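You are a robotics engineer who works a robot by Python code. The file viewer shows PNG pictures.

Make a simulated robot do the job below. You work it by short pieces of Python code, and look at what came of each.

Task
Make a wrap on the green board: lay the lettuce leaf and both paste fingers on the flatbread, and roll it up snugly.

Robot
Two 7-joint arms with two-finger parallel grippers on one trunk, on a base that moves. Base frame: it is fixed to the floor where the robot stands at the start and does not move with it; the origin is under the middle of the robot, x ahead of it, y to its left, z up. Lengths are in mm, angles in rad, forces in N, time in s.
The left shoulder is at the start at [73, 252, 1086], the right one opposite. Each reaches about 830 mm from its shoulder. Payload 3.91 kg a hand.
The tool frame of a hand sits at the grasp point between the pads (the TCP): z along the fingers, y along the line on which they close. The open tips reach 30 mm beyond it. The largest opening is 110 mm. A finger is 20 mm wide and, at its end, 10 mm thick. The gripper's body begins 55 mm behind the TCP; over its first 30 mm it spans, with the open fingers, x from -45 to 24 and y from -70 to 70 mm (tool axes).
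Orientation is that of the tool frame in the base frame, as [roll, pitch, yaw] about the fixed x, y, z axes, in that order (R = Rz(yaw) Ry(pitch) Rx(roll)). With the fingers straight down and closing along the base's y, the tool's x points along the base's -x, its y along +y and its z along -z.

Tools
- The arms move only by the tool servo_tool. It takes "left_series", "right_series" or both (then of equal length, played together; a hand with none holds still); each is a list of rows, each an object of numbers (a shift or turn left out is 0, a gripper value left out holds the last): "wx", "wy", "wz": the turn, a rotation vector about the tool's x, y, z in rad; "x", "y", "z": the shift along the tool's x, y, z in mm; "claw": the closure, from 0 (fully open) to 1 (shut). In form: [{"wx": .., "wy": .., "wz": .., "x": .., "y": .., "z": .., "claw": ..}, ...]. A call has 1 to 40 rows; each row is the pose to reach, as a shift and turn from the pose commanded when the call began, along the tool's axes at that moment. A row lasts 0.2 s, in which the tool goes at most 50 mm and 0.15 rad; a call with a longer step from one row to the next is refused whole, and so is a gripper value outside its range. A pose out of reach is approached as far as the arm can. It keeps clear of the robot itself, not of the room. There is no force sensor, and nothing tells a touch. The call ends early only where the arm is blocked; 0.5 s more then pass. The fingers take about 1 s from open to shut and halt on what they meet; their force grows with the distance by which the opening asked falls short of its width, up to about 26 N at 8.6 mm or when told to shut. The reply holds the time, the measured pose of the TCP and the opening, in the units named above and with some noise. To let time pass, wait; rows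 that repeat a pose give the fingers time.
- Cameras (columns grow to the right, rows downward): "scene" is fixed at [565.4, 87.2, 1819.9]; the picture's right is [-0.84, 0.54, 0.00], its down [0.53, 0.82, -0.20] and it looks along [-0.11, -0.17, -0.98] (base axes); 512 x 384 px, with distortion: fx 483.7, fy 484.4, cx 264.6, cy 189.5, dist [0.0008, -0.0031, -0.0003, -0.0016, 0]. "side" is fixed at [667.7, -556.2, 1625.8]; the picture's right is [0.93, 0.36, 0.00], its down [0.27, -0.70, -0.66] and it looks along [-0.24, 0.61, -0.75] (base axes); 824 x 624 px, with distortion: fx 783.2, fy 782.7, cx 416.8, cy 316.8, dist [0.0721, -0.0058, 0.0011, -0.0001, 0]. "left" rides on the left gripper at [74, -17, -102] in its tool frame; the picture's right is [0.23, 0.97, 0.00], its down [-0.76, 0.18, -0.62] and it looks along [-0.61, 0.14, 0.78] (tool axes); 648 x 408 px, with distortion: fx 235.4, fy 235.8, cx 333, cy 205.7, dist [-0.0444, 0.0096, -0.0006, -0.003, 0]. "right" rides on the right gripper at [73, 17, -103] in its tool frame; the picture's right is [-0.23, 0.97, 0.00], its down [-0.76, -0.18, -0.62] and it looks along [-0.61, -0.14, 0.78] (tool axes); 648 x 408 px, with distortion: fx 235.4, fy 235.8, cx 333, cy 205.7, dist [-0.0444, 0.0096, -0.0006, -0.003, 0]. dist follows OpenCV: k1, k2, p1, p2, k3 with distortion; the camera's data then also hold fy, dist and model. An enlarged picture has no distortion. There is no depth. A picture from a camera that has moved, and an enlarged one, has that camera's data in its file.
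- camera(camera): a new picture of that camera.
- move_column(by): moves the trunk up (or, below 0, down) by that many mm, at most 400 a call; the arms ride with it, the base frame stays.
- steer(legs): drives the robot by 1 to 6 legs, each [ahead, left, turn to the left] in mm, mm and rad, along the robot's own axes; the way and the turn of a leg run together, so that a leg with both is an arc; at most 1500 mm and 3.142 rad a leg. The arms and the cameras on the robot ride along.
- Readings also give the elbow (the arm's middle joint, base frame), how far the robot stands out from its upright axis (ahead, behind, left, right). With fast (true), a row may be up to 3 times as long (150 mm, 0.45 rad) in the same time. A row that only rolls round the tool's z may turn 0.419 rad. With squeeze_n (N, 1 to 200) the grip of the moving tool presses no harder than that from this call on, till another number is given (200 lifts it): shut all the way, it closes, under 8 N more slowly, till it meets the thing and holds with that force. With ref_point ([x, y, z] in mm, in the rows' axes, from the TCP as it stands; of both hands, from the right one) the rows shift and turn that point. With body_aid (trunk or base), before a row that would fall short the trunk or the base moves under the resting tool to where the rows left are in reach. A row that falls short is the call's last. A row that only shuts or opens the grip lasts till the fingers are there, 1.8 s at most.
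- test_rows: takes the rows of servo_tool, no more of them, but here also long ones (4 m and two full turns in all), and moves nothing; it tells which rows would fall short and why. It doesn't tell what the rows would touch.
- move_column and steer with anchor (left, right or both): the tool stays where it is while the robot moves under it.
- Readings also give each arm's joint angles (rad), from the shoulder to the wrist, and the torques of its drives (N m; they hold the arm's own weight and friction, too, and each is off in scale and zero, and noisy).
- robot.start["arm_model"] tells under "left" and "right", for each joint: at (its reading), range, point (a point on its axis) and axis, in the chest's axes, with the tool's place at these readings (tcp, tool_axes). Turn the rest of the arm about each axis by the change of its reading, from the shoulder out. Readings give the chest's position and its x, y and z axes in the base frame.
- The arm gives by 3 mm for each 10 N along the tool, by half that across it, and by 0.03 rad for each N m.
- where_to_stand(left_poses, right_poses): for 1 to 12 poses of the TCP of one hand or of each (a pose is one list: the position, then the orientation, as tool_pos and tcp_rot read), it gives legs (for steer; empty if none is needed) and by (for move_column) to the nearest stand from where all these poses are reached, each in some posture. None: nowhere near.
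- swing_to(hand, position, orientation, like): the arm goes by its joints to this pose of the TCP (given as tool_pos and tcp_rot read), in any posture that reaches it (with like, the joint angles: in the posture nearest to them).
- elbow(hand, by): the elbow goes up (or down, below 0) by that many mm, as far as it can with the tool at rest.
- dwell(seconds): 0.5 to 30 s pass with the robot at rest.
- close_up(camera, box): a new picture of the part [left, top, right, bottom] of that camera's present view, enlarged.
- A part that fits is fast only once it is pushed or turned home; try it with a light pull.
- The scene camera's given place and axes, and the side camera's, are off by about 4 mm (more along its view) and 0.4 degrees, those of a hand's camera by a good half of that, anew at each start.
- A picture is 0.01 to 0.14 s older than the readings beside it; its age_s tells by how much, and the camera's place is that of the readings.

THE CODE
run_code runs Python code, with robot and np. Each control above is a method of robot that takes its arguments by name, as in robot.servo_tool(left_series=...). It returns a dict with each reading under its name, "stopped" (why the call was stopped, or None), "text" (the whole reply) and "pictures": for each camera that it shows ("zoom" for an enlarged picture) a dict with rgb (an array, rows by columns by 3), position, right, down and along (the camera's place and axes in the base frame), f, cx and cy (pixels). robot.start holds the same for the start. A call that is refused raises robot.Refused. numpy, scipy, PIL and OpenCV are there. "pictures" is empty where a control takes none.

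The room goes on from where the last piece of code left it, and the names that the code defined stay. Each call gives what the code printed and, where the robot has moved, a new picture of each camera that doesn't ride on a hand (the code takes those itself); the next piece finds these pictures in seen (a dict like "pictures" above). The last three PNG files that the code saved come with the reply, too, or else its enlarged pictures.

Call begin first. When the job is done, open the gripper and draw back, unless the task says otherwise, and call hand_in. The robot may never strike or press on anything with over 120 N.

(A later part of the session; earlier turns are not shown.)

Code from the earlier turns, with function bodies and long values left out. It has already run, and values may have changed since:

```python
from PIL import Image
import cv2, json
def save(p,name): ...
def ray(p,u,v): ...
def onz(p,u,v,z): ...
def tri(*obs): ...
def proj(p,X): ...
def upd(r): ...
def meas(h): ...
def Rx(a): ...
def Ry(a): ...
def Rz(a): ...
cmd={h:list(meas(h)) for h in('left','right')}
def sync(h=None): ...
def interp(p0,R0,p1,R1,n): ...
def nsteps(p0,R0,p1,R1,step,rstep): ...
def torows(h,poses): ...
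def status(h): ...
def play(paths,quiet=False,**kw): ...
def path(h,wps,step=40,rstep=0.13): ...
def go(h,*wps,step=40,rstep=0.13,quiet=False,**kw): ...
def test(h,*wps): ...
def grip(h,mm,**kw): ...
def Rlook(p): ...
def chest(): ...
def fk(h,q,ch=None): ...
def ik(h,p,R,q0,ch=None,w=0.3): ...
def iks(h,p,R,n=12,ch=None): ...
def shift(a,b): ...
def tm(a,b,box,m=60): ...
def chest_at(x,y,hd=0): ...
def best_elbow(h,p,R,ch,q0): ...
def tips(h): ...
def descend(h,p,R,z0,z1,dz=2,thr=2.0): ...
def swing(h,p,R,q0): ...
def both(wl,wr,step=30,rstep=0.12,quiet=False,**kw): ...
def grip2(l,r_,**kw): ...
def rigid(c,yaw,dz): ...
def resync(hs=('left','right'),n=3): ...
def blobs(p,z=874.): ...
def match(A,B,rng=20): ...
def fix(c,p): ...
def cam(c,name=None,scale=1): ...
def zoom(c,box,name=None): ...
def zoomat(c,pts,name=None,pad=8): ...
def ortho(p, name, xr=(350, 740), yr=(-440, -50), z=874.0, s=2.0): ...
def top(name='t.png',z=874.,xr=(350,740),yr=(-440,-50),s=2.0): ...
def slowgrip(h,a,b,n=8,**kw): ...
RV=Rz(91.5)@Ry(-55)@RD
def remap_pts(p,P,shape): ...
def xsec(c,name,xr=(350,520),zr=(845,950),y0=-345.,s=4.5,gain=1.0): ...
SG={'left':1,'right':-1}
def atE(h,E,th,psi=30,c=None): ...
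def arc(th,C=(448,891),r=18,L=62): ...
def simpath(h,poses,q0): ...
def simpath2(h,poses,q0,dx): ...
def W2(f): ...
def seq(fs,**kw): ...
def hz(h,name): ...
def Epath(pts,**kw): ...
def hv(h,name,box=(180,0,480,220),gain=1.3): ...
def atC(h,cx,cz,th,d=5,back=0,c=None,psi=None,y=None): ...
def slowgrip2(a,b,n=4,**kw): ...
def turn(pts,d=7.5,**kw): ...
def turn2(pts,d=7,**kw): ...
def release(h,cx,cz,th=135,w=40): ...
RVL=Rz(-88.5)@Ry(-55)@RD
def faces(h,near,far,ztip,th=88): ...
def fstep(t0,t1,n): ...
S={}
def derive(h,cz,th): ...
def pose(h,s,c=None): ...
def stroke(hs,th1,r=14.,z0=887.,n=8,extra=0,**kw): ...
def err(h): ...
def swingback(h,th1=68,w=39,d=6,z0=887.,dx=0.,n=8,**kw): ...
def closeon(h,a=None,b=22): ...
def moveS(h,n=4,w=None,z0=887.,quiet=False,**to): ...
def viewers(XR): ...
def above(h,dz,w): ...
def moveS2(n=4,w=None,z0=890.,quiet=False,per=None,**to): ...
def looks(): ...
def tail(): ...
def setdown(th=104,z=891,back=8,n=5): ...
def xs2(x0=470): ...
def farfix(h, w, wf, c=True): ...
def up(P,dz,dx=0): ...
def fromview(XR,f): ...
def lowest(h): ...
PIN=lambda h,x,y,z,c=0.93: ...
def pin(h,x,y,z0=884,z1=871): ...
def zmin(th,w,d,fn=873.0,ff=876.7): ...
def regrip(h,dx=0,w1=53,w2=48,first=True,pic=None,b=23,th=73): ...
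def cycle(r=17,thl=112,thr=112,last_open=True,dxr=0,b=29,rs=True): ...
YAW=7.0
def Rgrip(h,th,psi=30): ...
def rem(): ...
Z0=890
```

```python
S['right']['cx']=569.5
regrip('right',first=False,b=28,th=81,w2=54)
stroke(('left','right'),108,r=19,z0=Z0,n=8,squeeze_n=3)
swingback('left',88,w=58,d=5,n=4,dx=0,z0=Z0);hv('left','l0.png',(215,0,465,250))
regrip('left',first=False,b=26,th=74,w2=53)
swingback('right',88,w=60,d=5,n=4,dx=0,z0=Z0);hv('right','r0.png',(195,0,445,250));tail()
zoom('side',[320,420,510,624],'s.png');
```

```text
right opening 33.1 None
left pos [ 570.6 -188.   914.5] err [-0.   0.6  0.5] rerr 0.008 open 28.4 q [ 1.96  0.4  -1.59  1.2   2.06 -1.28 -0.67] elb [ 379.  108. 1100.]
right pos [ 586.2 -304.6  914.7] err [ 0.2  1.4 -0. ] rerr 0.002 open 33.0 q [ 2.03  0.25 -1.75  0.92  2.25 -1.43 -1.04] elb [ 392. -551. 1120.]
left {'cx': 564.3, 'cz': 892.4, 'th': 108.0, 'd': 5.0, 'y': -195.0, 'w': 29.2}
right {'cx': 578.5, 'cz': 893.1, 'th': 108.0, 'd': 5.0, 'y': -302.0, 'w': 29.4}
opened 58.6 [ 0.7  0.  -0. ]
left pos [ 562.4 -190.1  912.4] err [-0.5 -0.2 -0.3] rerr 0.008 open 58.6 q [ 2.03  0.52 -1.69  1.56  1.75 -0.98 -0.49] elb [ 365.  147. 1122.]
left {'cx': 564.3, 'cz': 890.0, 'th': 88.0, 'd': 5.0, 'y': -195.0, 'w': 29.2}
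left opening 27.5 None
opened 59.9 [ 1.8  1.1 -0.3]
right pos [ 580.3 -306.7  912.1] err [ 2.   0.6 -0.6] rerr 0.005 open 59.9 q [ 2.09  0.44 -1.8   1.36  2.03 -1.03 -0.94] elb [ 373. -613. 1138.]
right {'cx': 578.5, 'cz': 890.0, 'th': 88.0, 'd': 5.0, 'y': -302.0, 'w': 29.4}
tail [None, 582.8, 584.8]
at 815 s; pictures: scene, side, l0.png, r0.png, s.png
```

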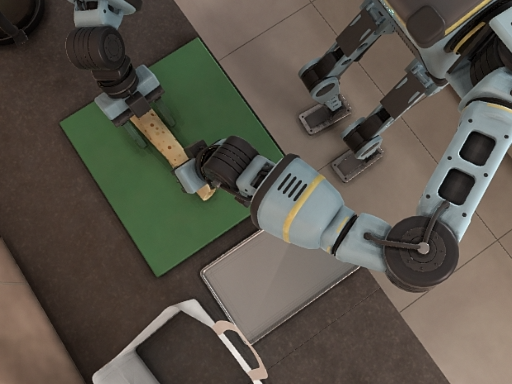

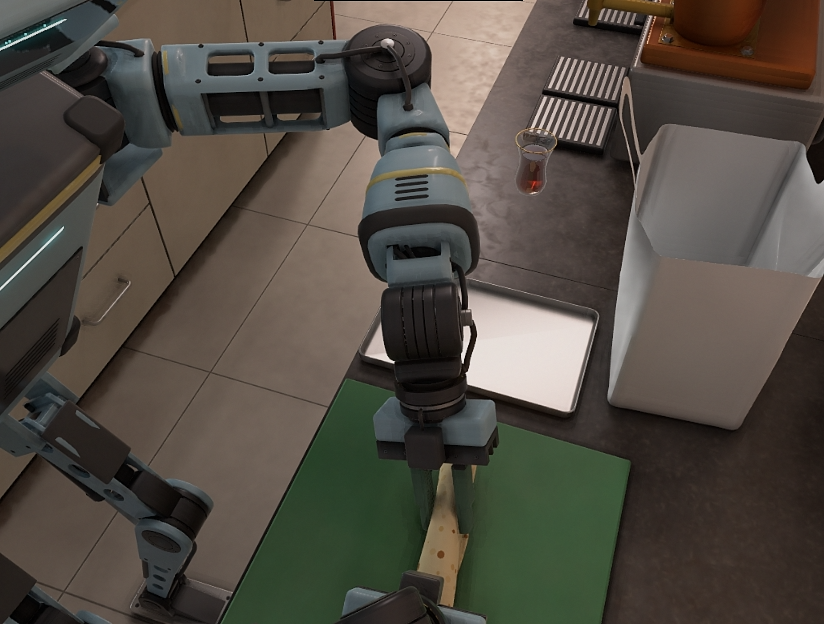

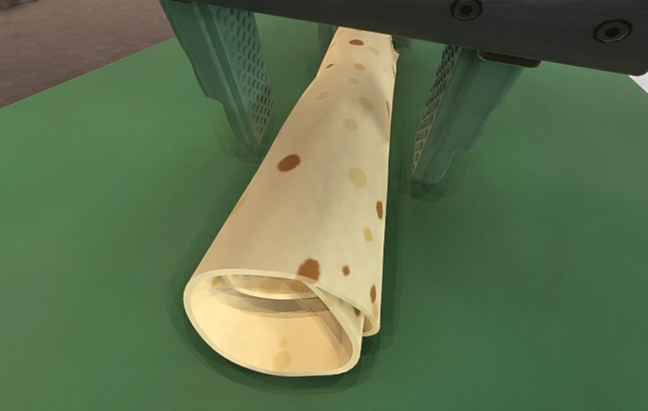

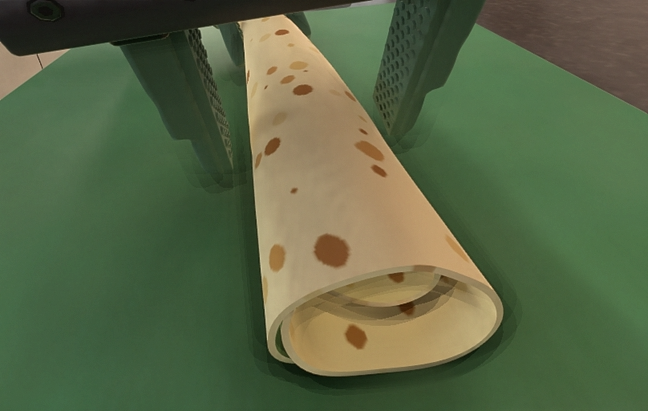

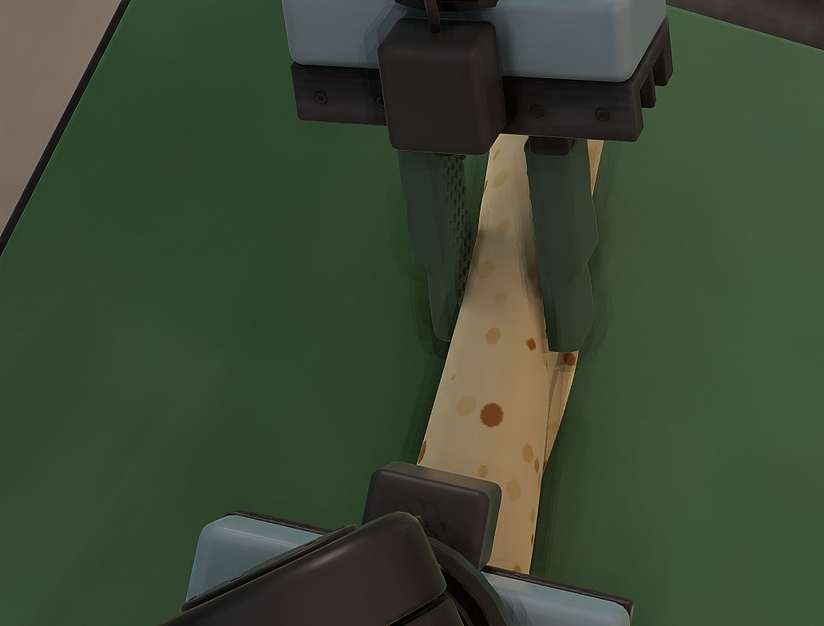

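```python
S['right']['cx']=580.5
regrip('right',first=False,b=30,th=86,w2=54)
stroke(('left','right'),102,r=19,z0=Z0,n=8,squeeze_n=3)
upd(robot.dwell(seconds=4))
for w in (34,38,44,52,60):
    moveS2(n=1,w=w,z0=892,quiet=True)
upd(robot.dwell(seconds=1))
hv('left','l.png',(215,0,465,250)); hv('right','r.png',(195,0,445,250));zoom('side',[320,420,510,624],'s.png');
```

```text
right opening 32.9 None
left pos [ 578.4 -188.5  913.1] err [0.8 0.5 0.9] rerr 0.005 open 27.7 q [ 1.99  0.42 -1.63  1.27  2.01 -1.19 -0.66] elb [ 379.  118. 1109.]
right pos [ 591.4 -307.3  912.7] err [ 0.3 -0.9 -0.1] rerr 0.009 open 33.1 q [ 2.05  0.3  -1.77  1.02  2.21 -1.32 -1.05] elb [ 390. -567. 1126.]
left {'cx': 573.6, 'cz': 890.0, 'th': 102.0, 'd': 5.0, 'y': -195.0, 'w': 29.2}
right {'cx': 585.8, 'cz': 890.6, 'th': 102.0, 'd': 5.0, 'y': -302.0, 'w': 29.4}
at 833 s; pictures: scene, side, l.png, r.png, s.png
```

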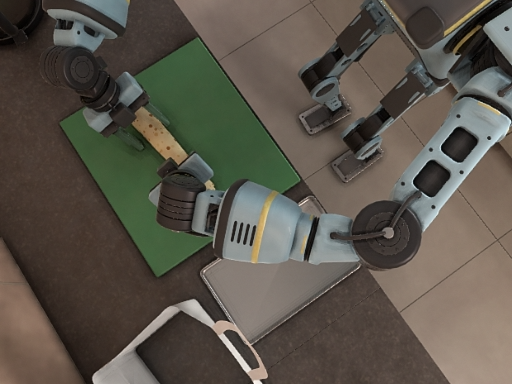

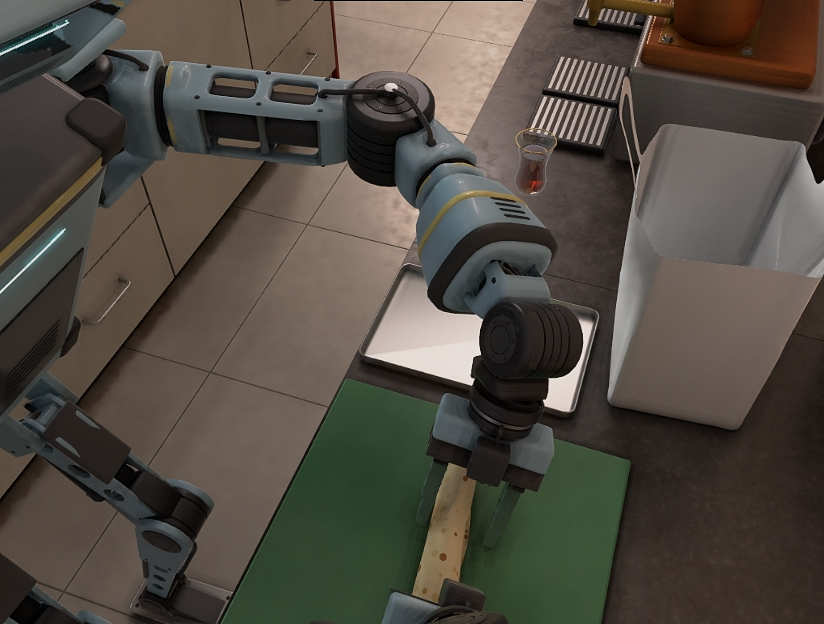

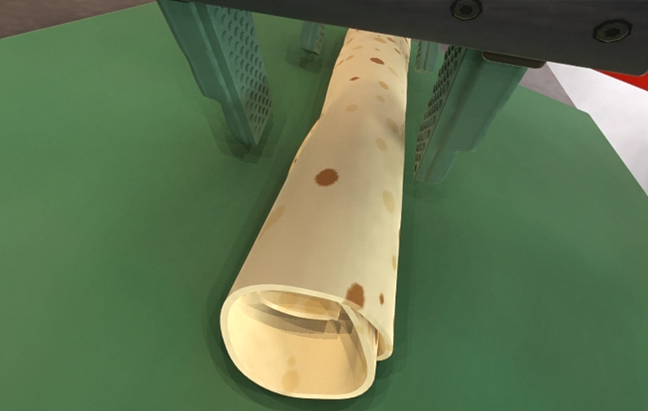

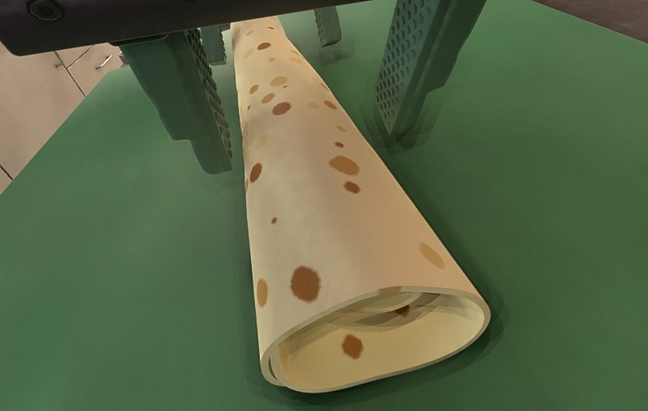

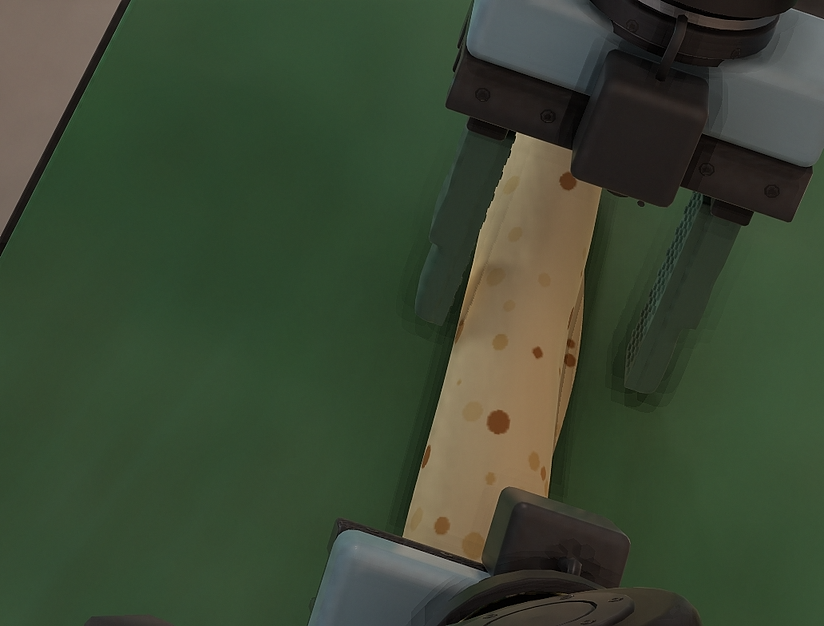

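```python
seq([lambda h:above(h,20,66),lambda h:above(h,58,66)],step=10)
def viewers2(xl,xr):
    both([((xl-15,-62,962),RVL,0.0),((xl-15,-62,914),RVL,0.0)],[((xr+15,-430,960),RV,0.0),((xr+15,-430,912),RV,0.0)],step=25,rstep=0.1)
viewers2(548,598)
upd(robot.dwell(seconds=2))
xs2(520);top('t.png',xr=(450,710),yr=(-410,-100),s=2.5);
```

```text
left pos [ 577.6 -190.5  973.4] err [-0.  -1.5 -0.1] rerr 0.003 open 65.9 q [ 2.08  0.42 -1.61  1.28  2.06 -1.26 -0.62] elb [ 376.  116. 1140.]
right pos [ 593.  -306.4  972.9] err [ 1.9  0.  -0.6] rerr 0.005 open 66.4 q [ 2.15  0.3  -1.76  1.02  2.26 -1.4  -1.  ] elb [ 386. -566. 1159.]
left pos [535.3 -62.  913. ] err [ 2.3  0.  -1. ] rerr 0.003 open 110.0 q [ 1.7   0.93 -1.4   1.6   2.25 -0.96 -1.23] elb [ 272.  253. 1059.]
right pos [ 613.1 -432.4  910.3] err [ 0.1 -2.4 -1.7] rerr 0.004 open 109.8 q [ 1.83  0.69 -1.54  1.11  2.44 -1.15 -1.48] elb [ 331. -687. 1071.]
at 839 s; pictures: scene, side, x.png, t.png
```

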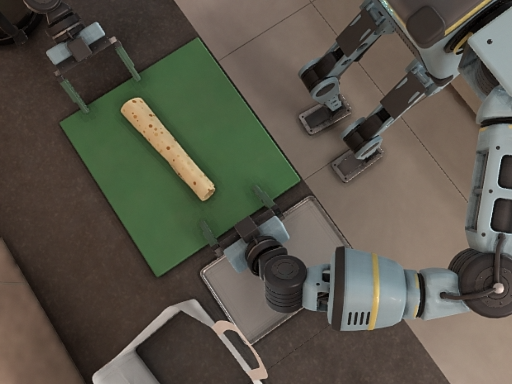

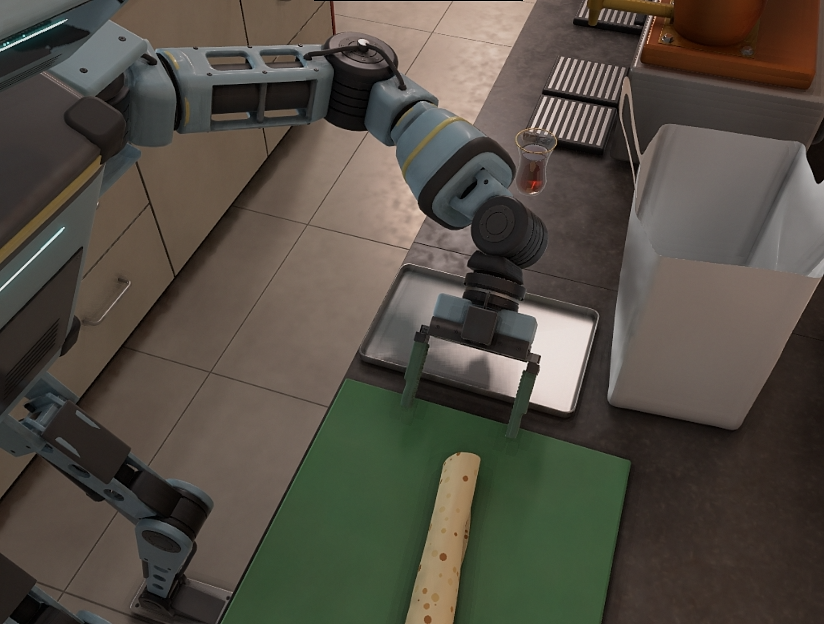

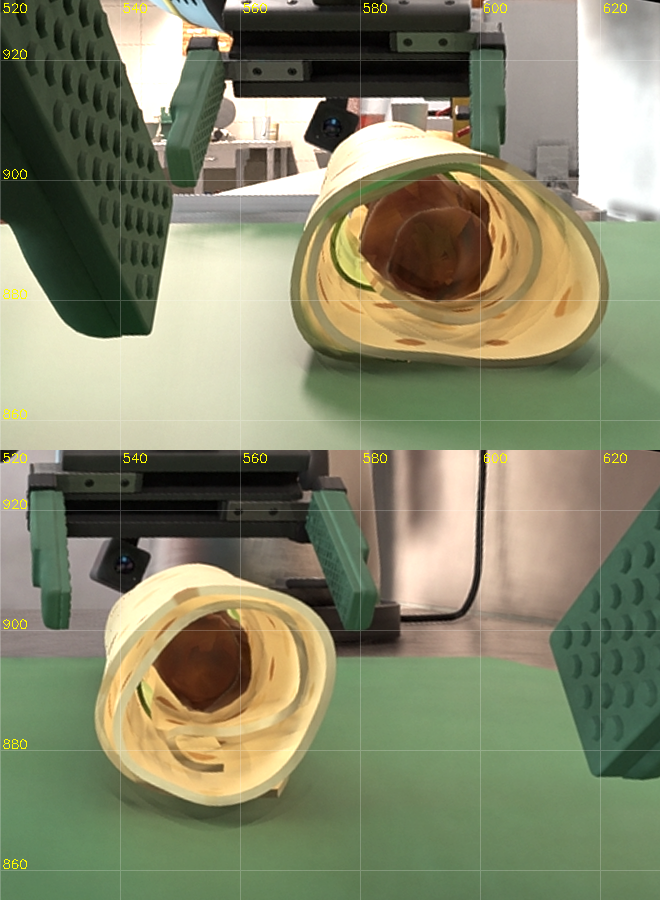

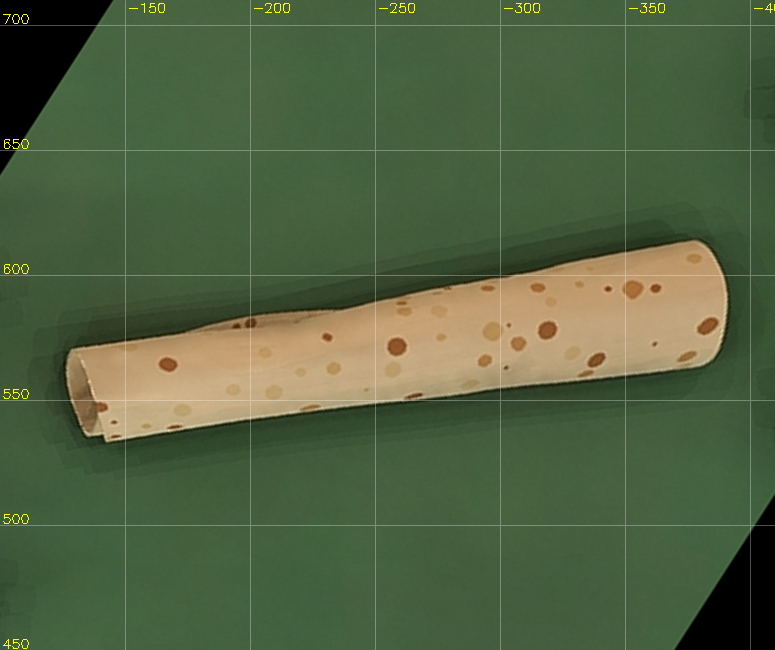

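```python
p0=top(None,xr=(450,710),yr=(-410,-100),s=2.5) if False else None
a=zoom('side',[380,430,520,624])['rgb'].astype(int)
upd(robot.dwell(seconds=25))
b=zoom('side',[380,430,520,624])['rgb'].astype(int)
ma=(a[...,0]-a[...,1])>10;mb=(b[...,0]-b[...,1])>10
print(ma.sum(),mb.sum(),(ma^mb).sum())
xs2(520)
both([((520,-50,1010),RVL,0.0),((450,-20,1080),Rgrip('left',88,28),0.0)],[((595,-440,1010),RV,0.0),((450,-470,1080),Rgrip('right',88,28),0.0)],step=30,rstep=0.1)
top('t.png',xr=(450,710),yr=(-410,-100),s=2.5)
s0=robot.start['pictures']['scene']['rgb'];s1=robot.camera(camera='scene')['pictures']['scene']['rgb']
d0=robot.start['pictures']['side']['rgb'];d1=robot.camera(camera='side')['pictures']['side']['rgb']
top_=np.hstack([cv2.resize(s0,(824,618)),cv2.resize(s1,(824,618))]);Image.fromarray(np.vstack([top_,np.hstack([d0,d1])])).save('cmp.png')
```

```text
71722 71720 152
left pos [ 451.   -18.8 1078.7] err [ 1.   1.2 -1.3] rerr 0.008 open 110.0 q [ 2.23  1.11 -1.42  2.01  1.99 -1.36 -0.52] elb [ 233.  293. 1166.]
right pos [ 450.4 -471.7 1080.8] err [ 0.4 -1.7  0.8] rerr 0.006 open 109.8 q [ 2.35  1.06 -1.59  1.92  2.13 -1.39 -0.83] elb [ 241. -772. 1188.]
at 866 s; pictures: scene, side, x.png, t.png, cmp.png
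```

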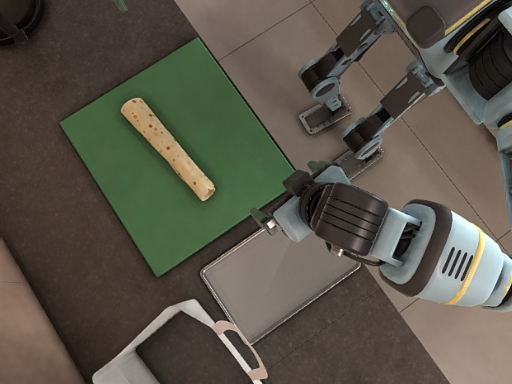

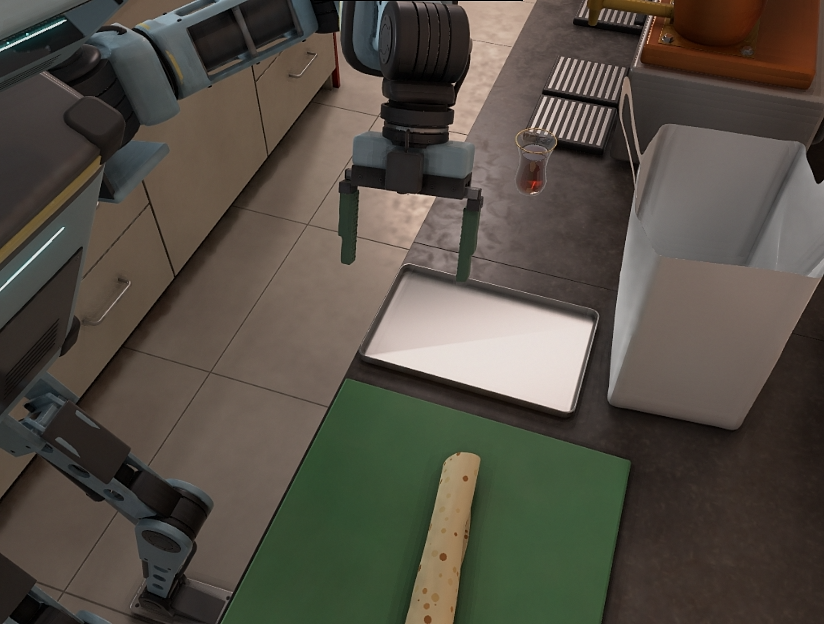

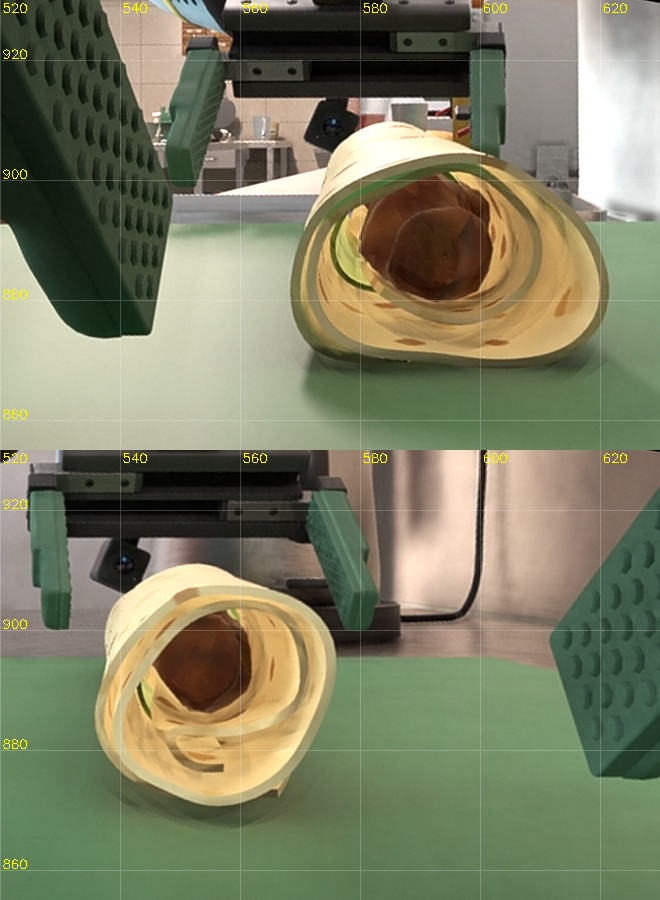

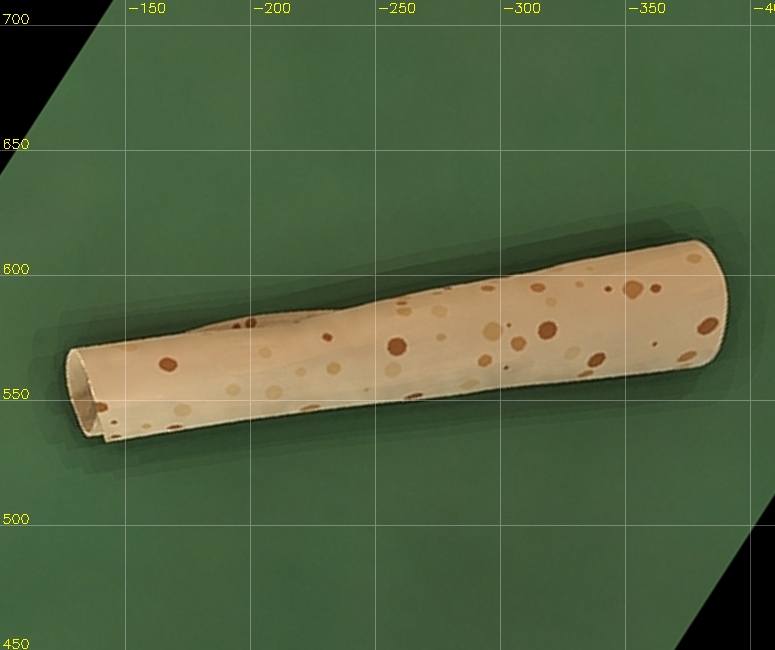

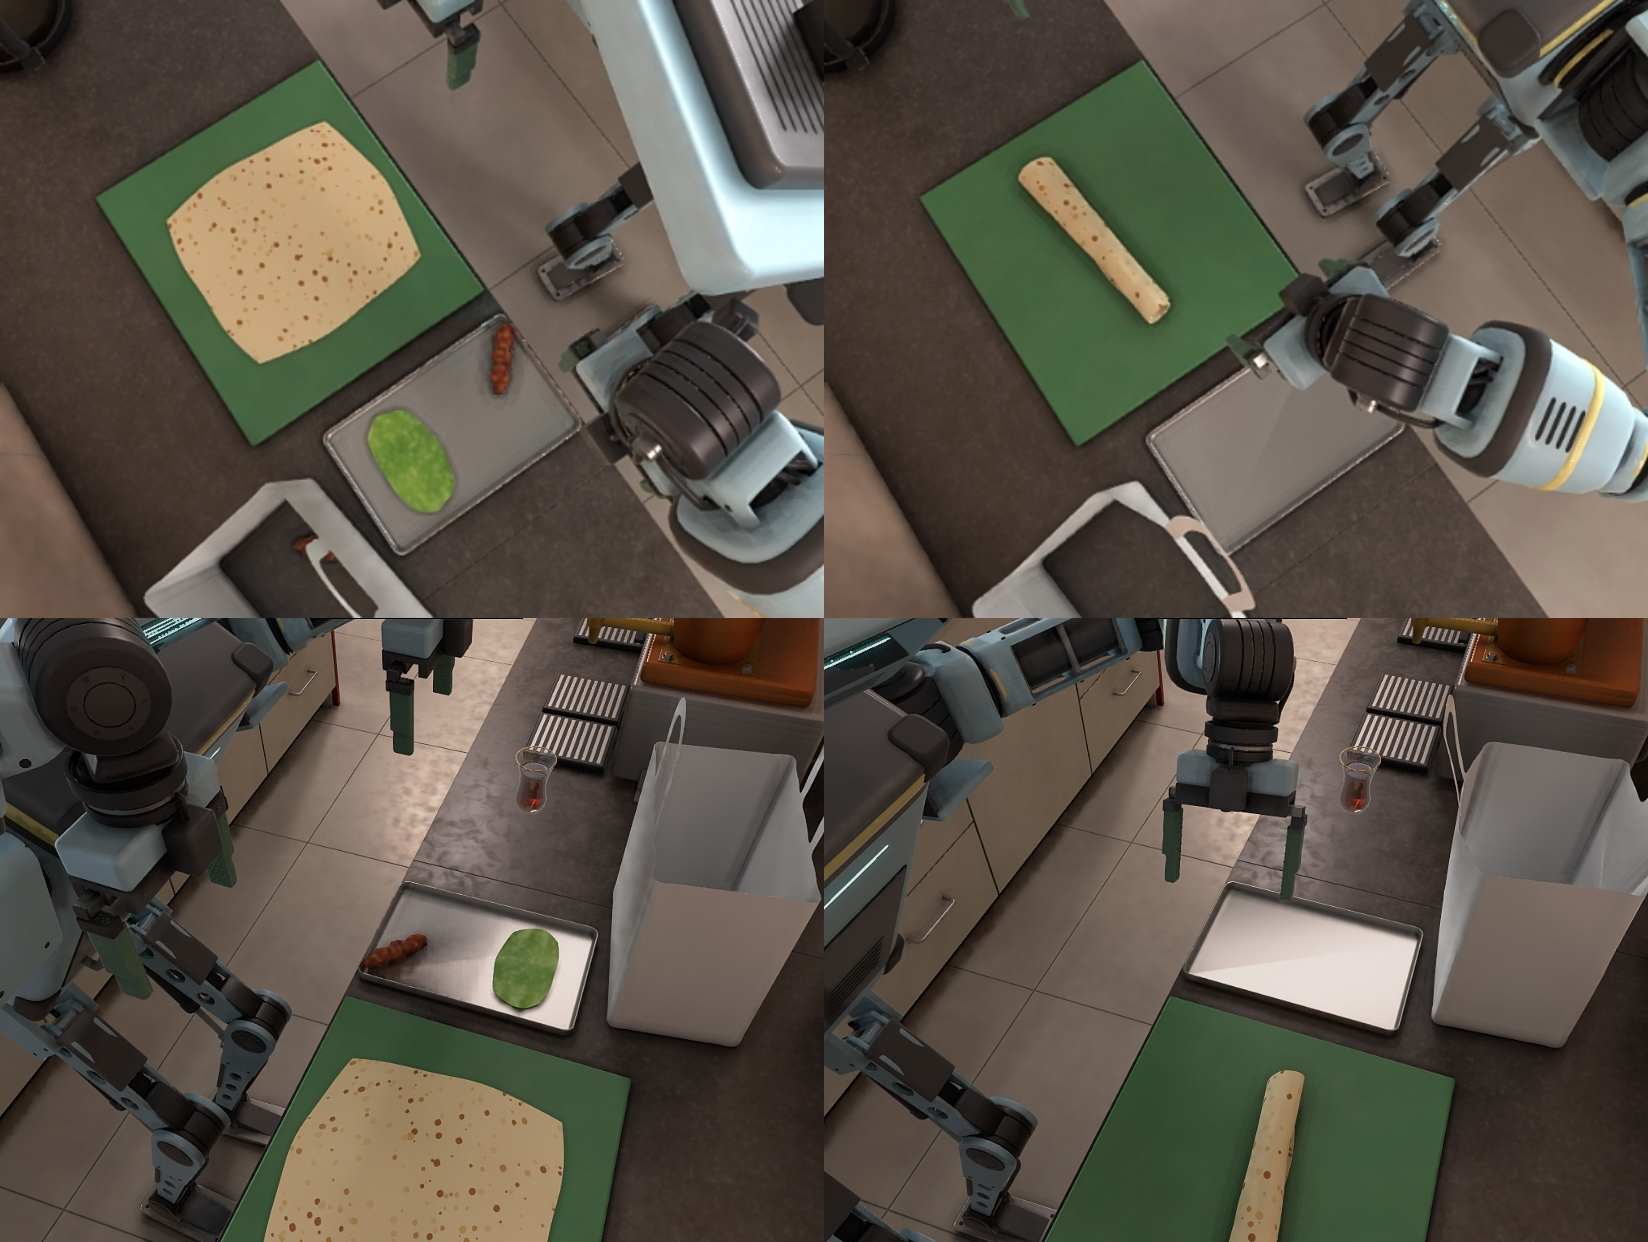

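Request:
hand_in()

```text
Handed in.
```

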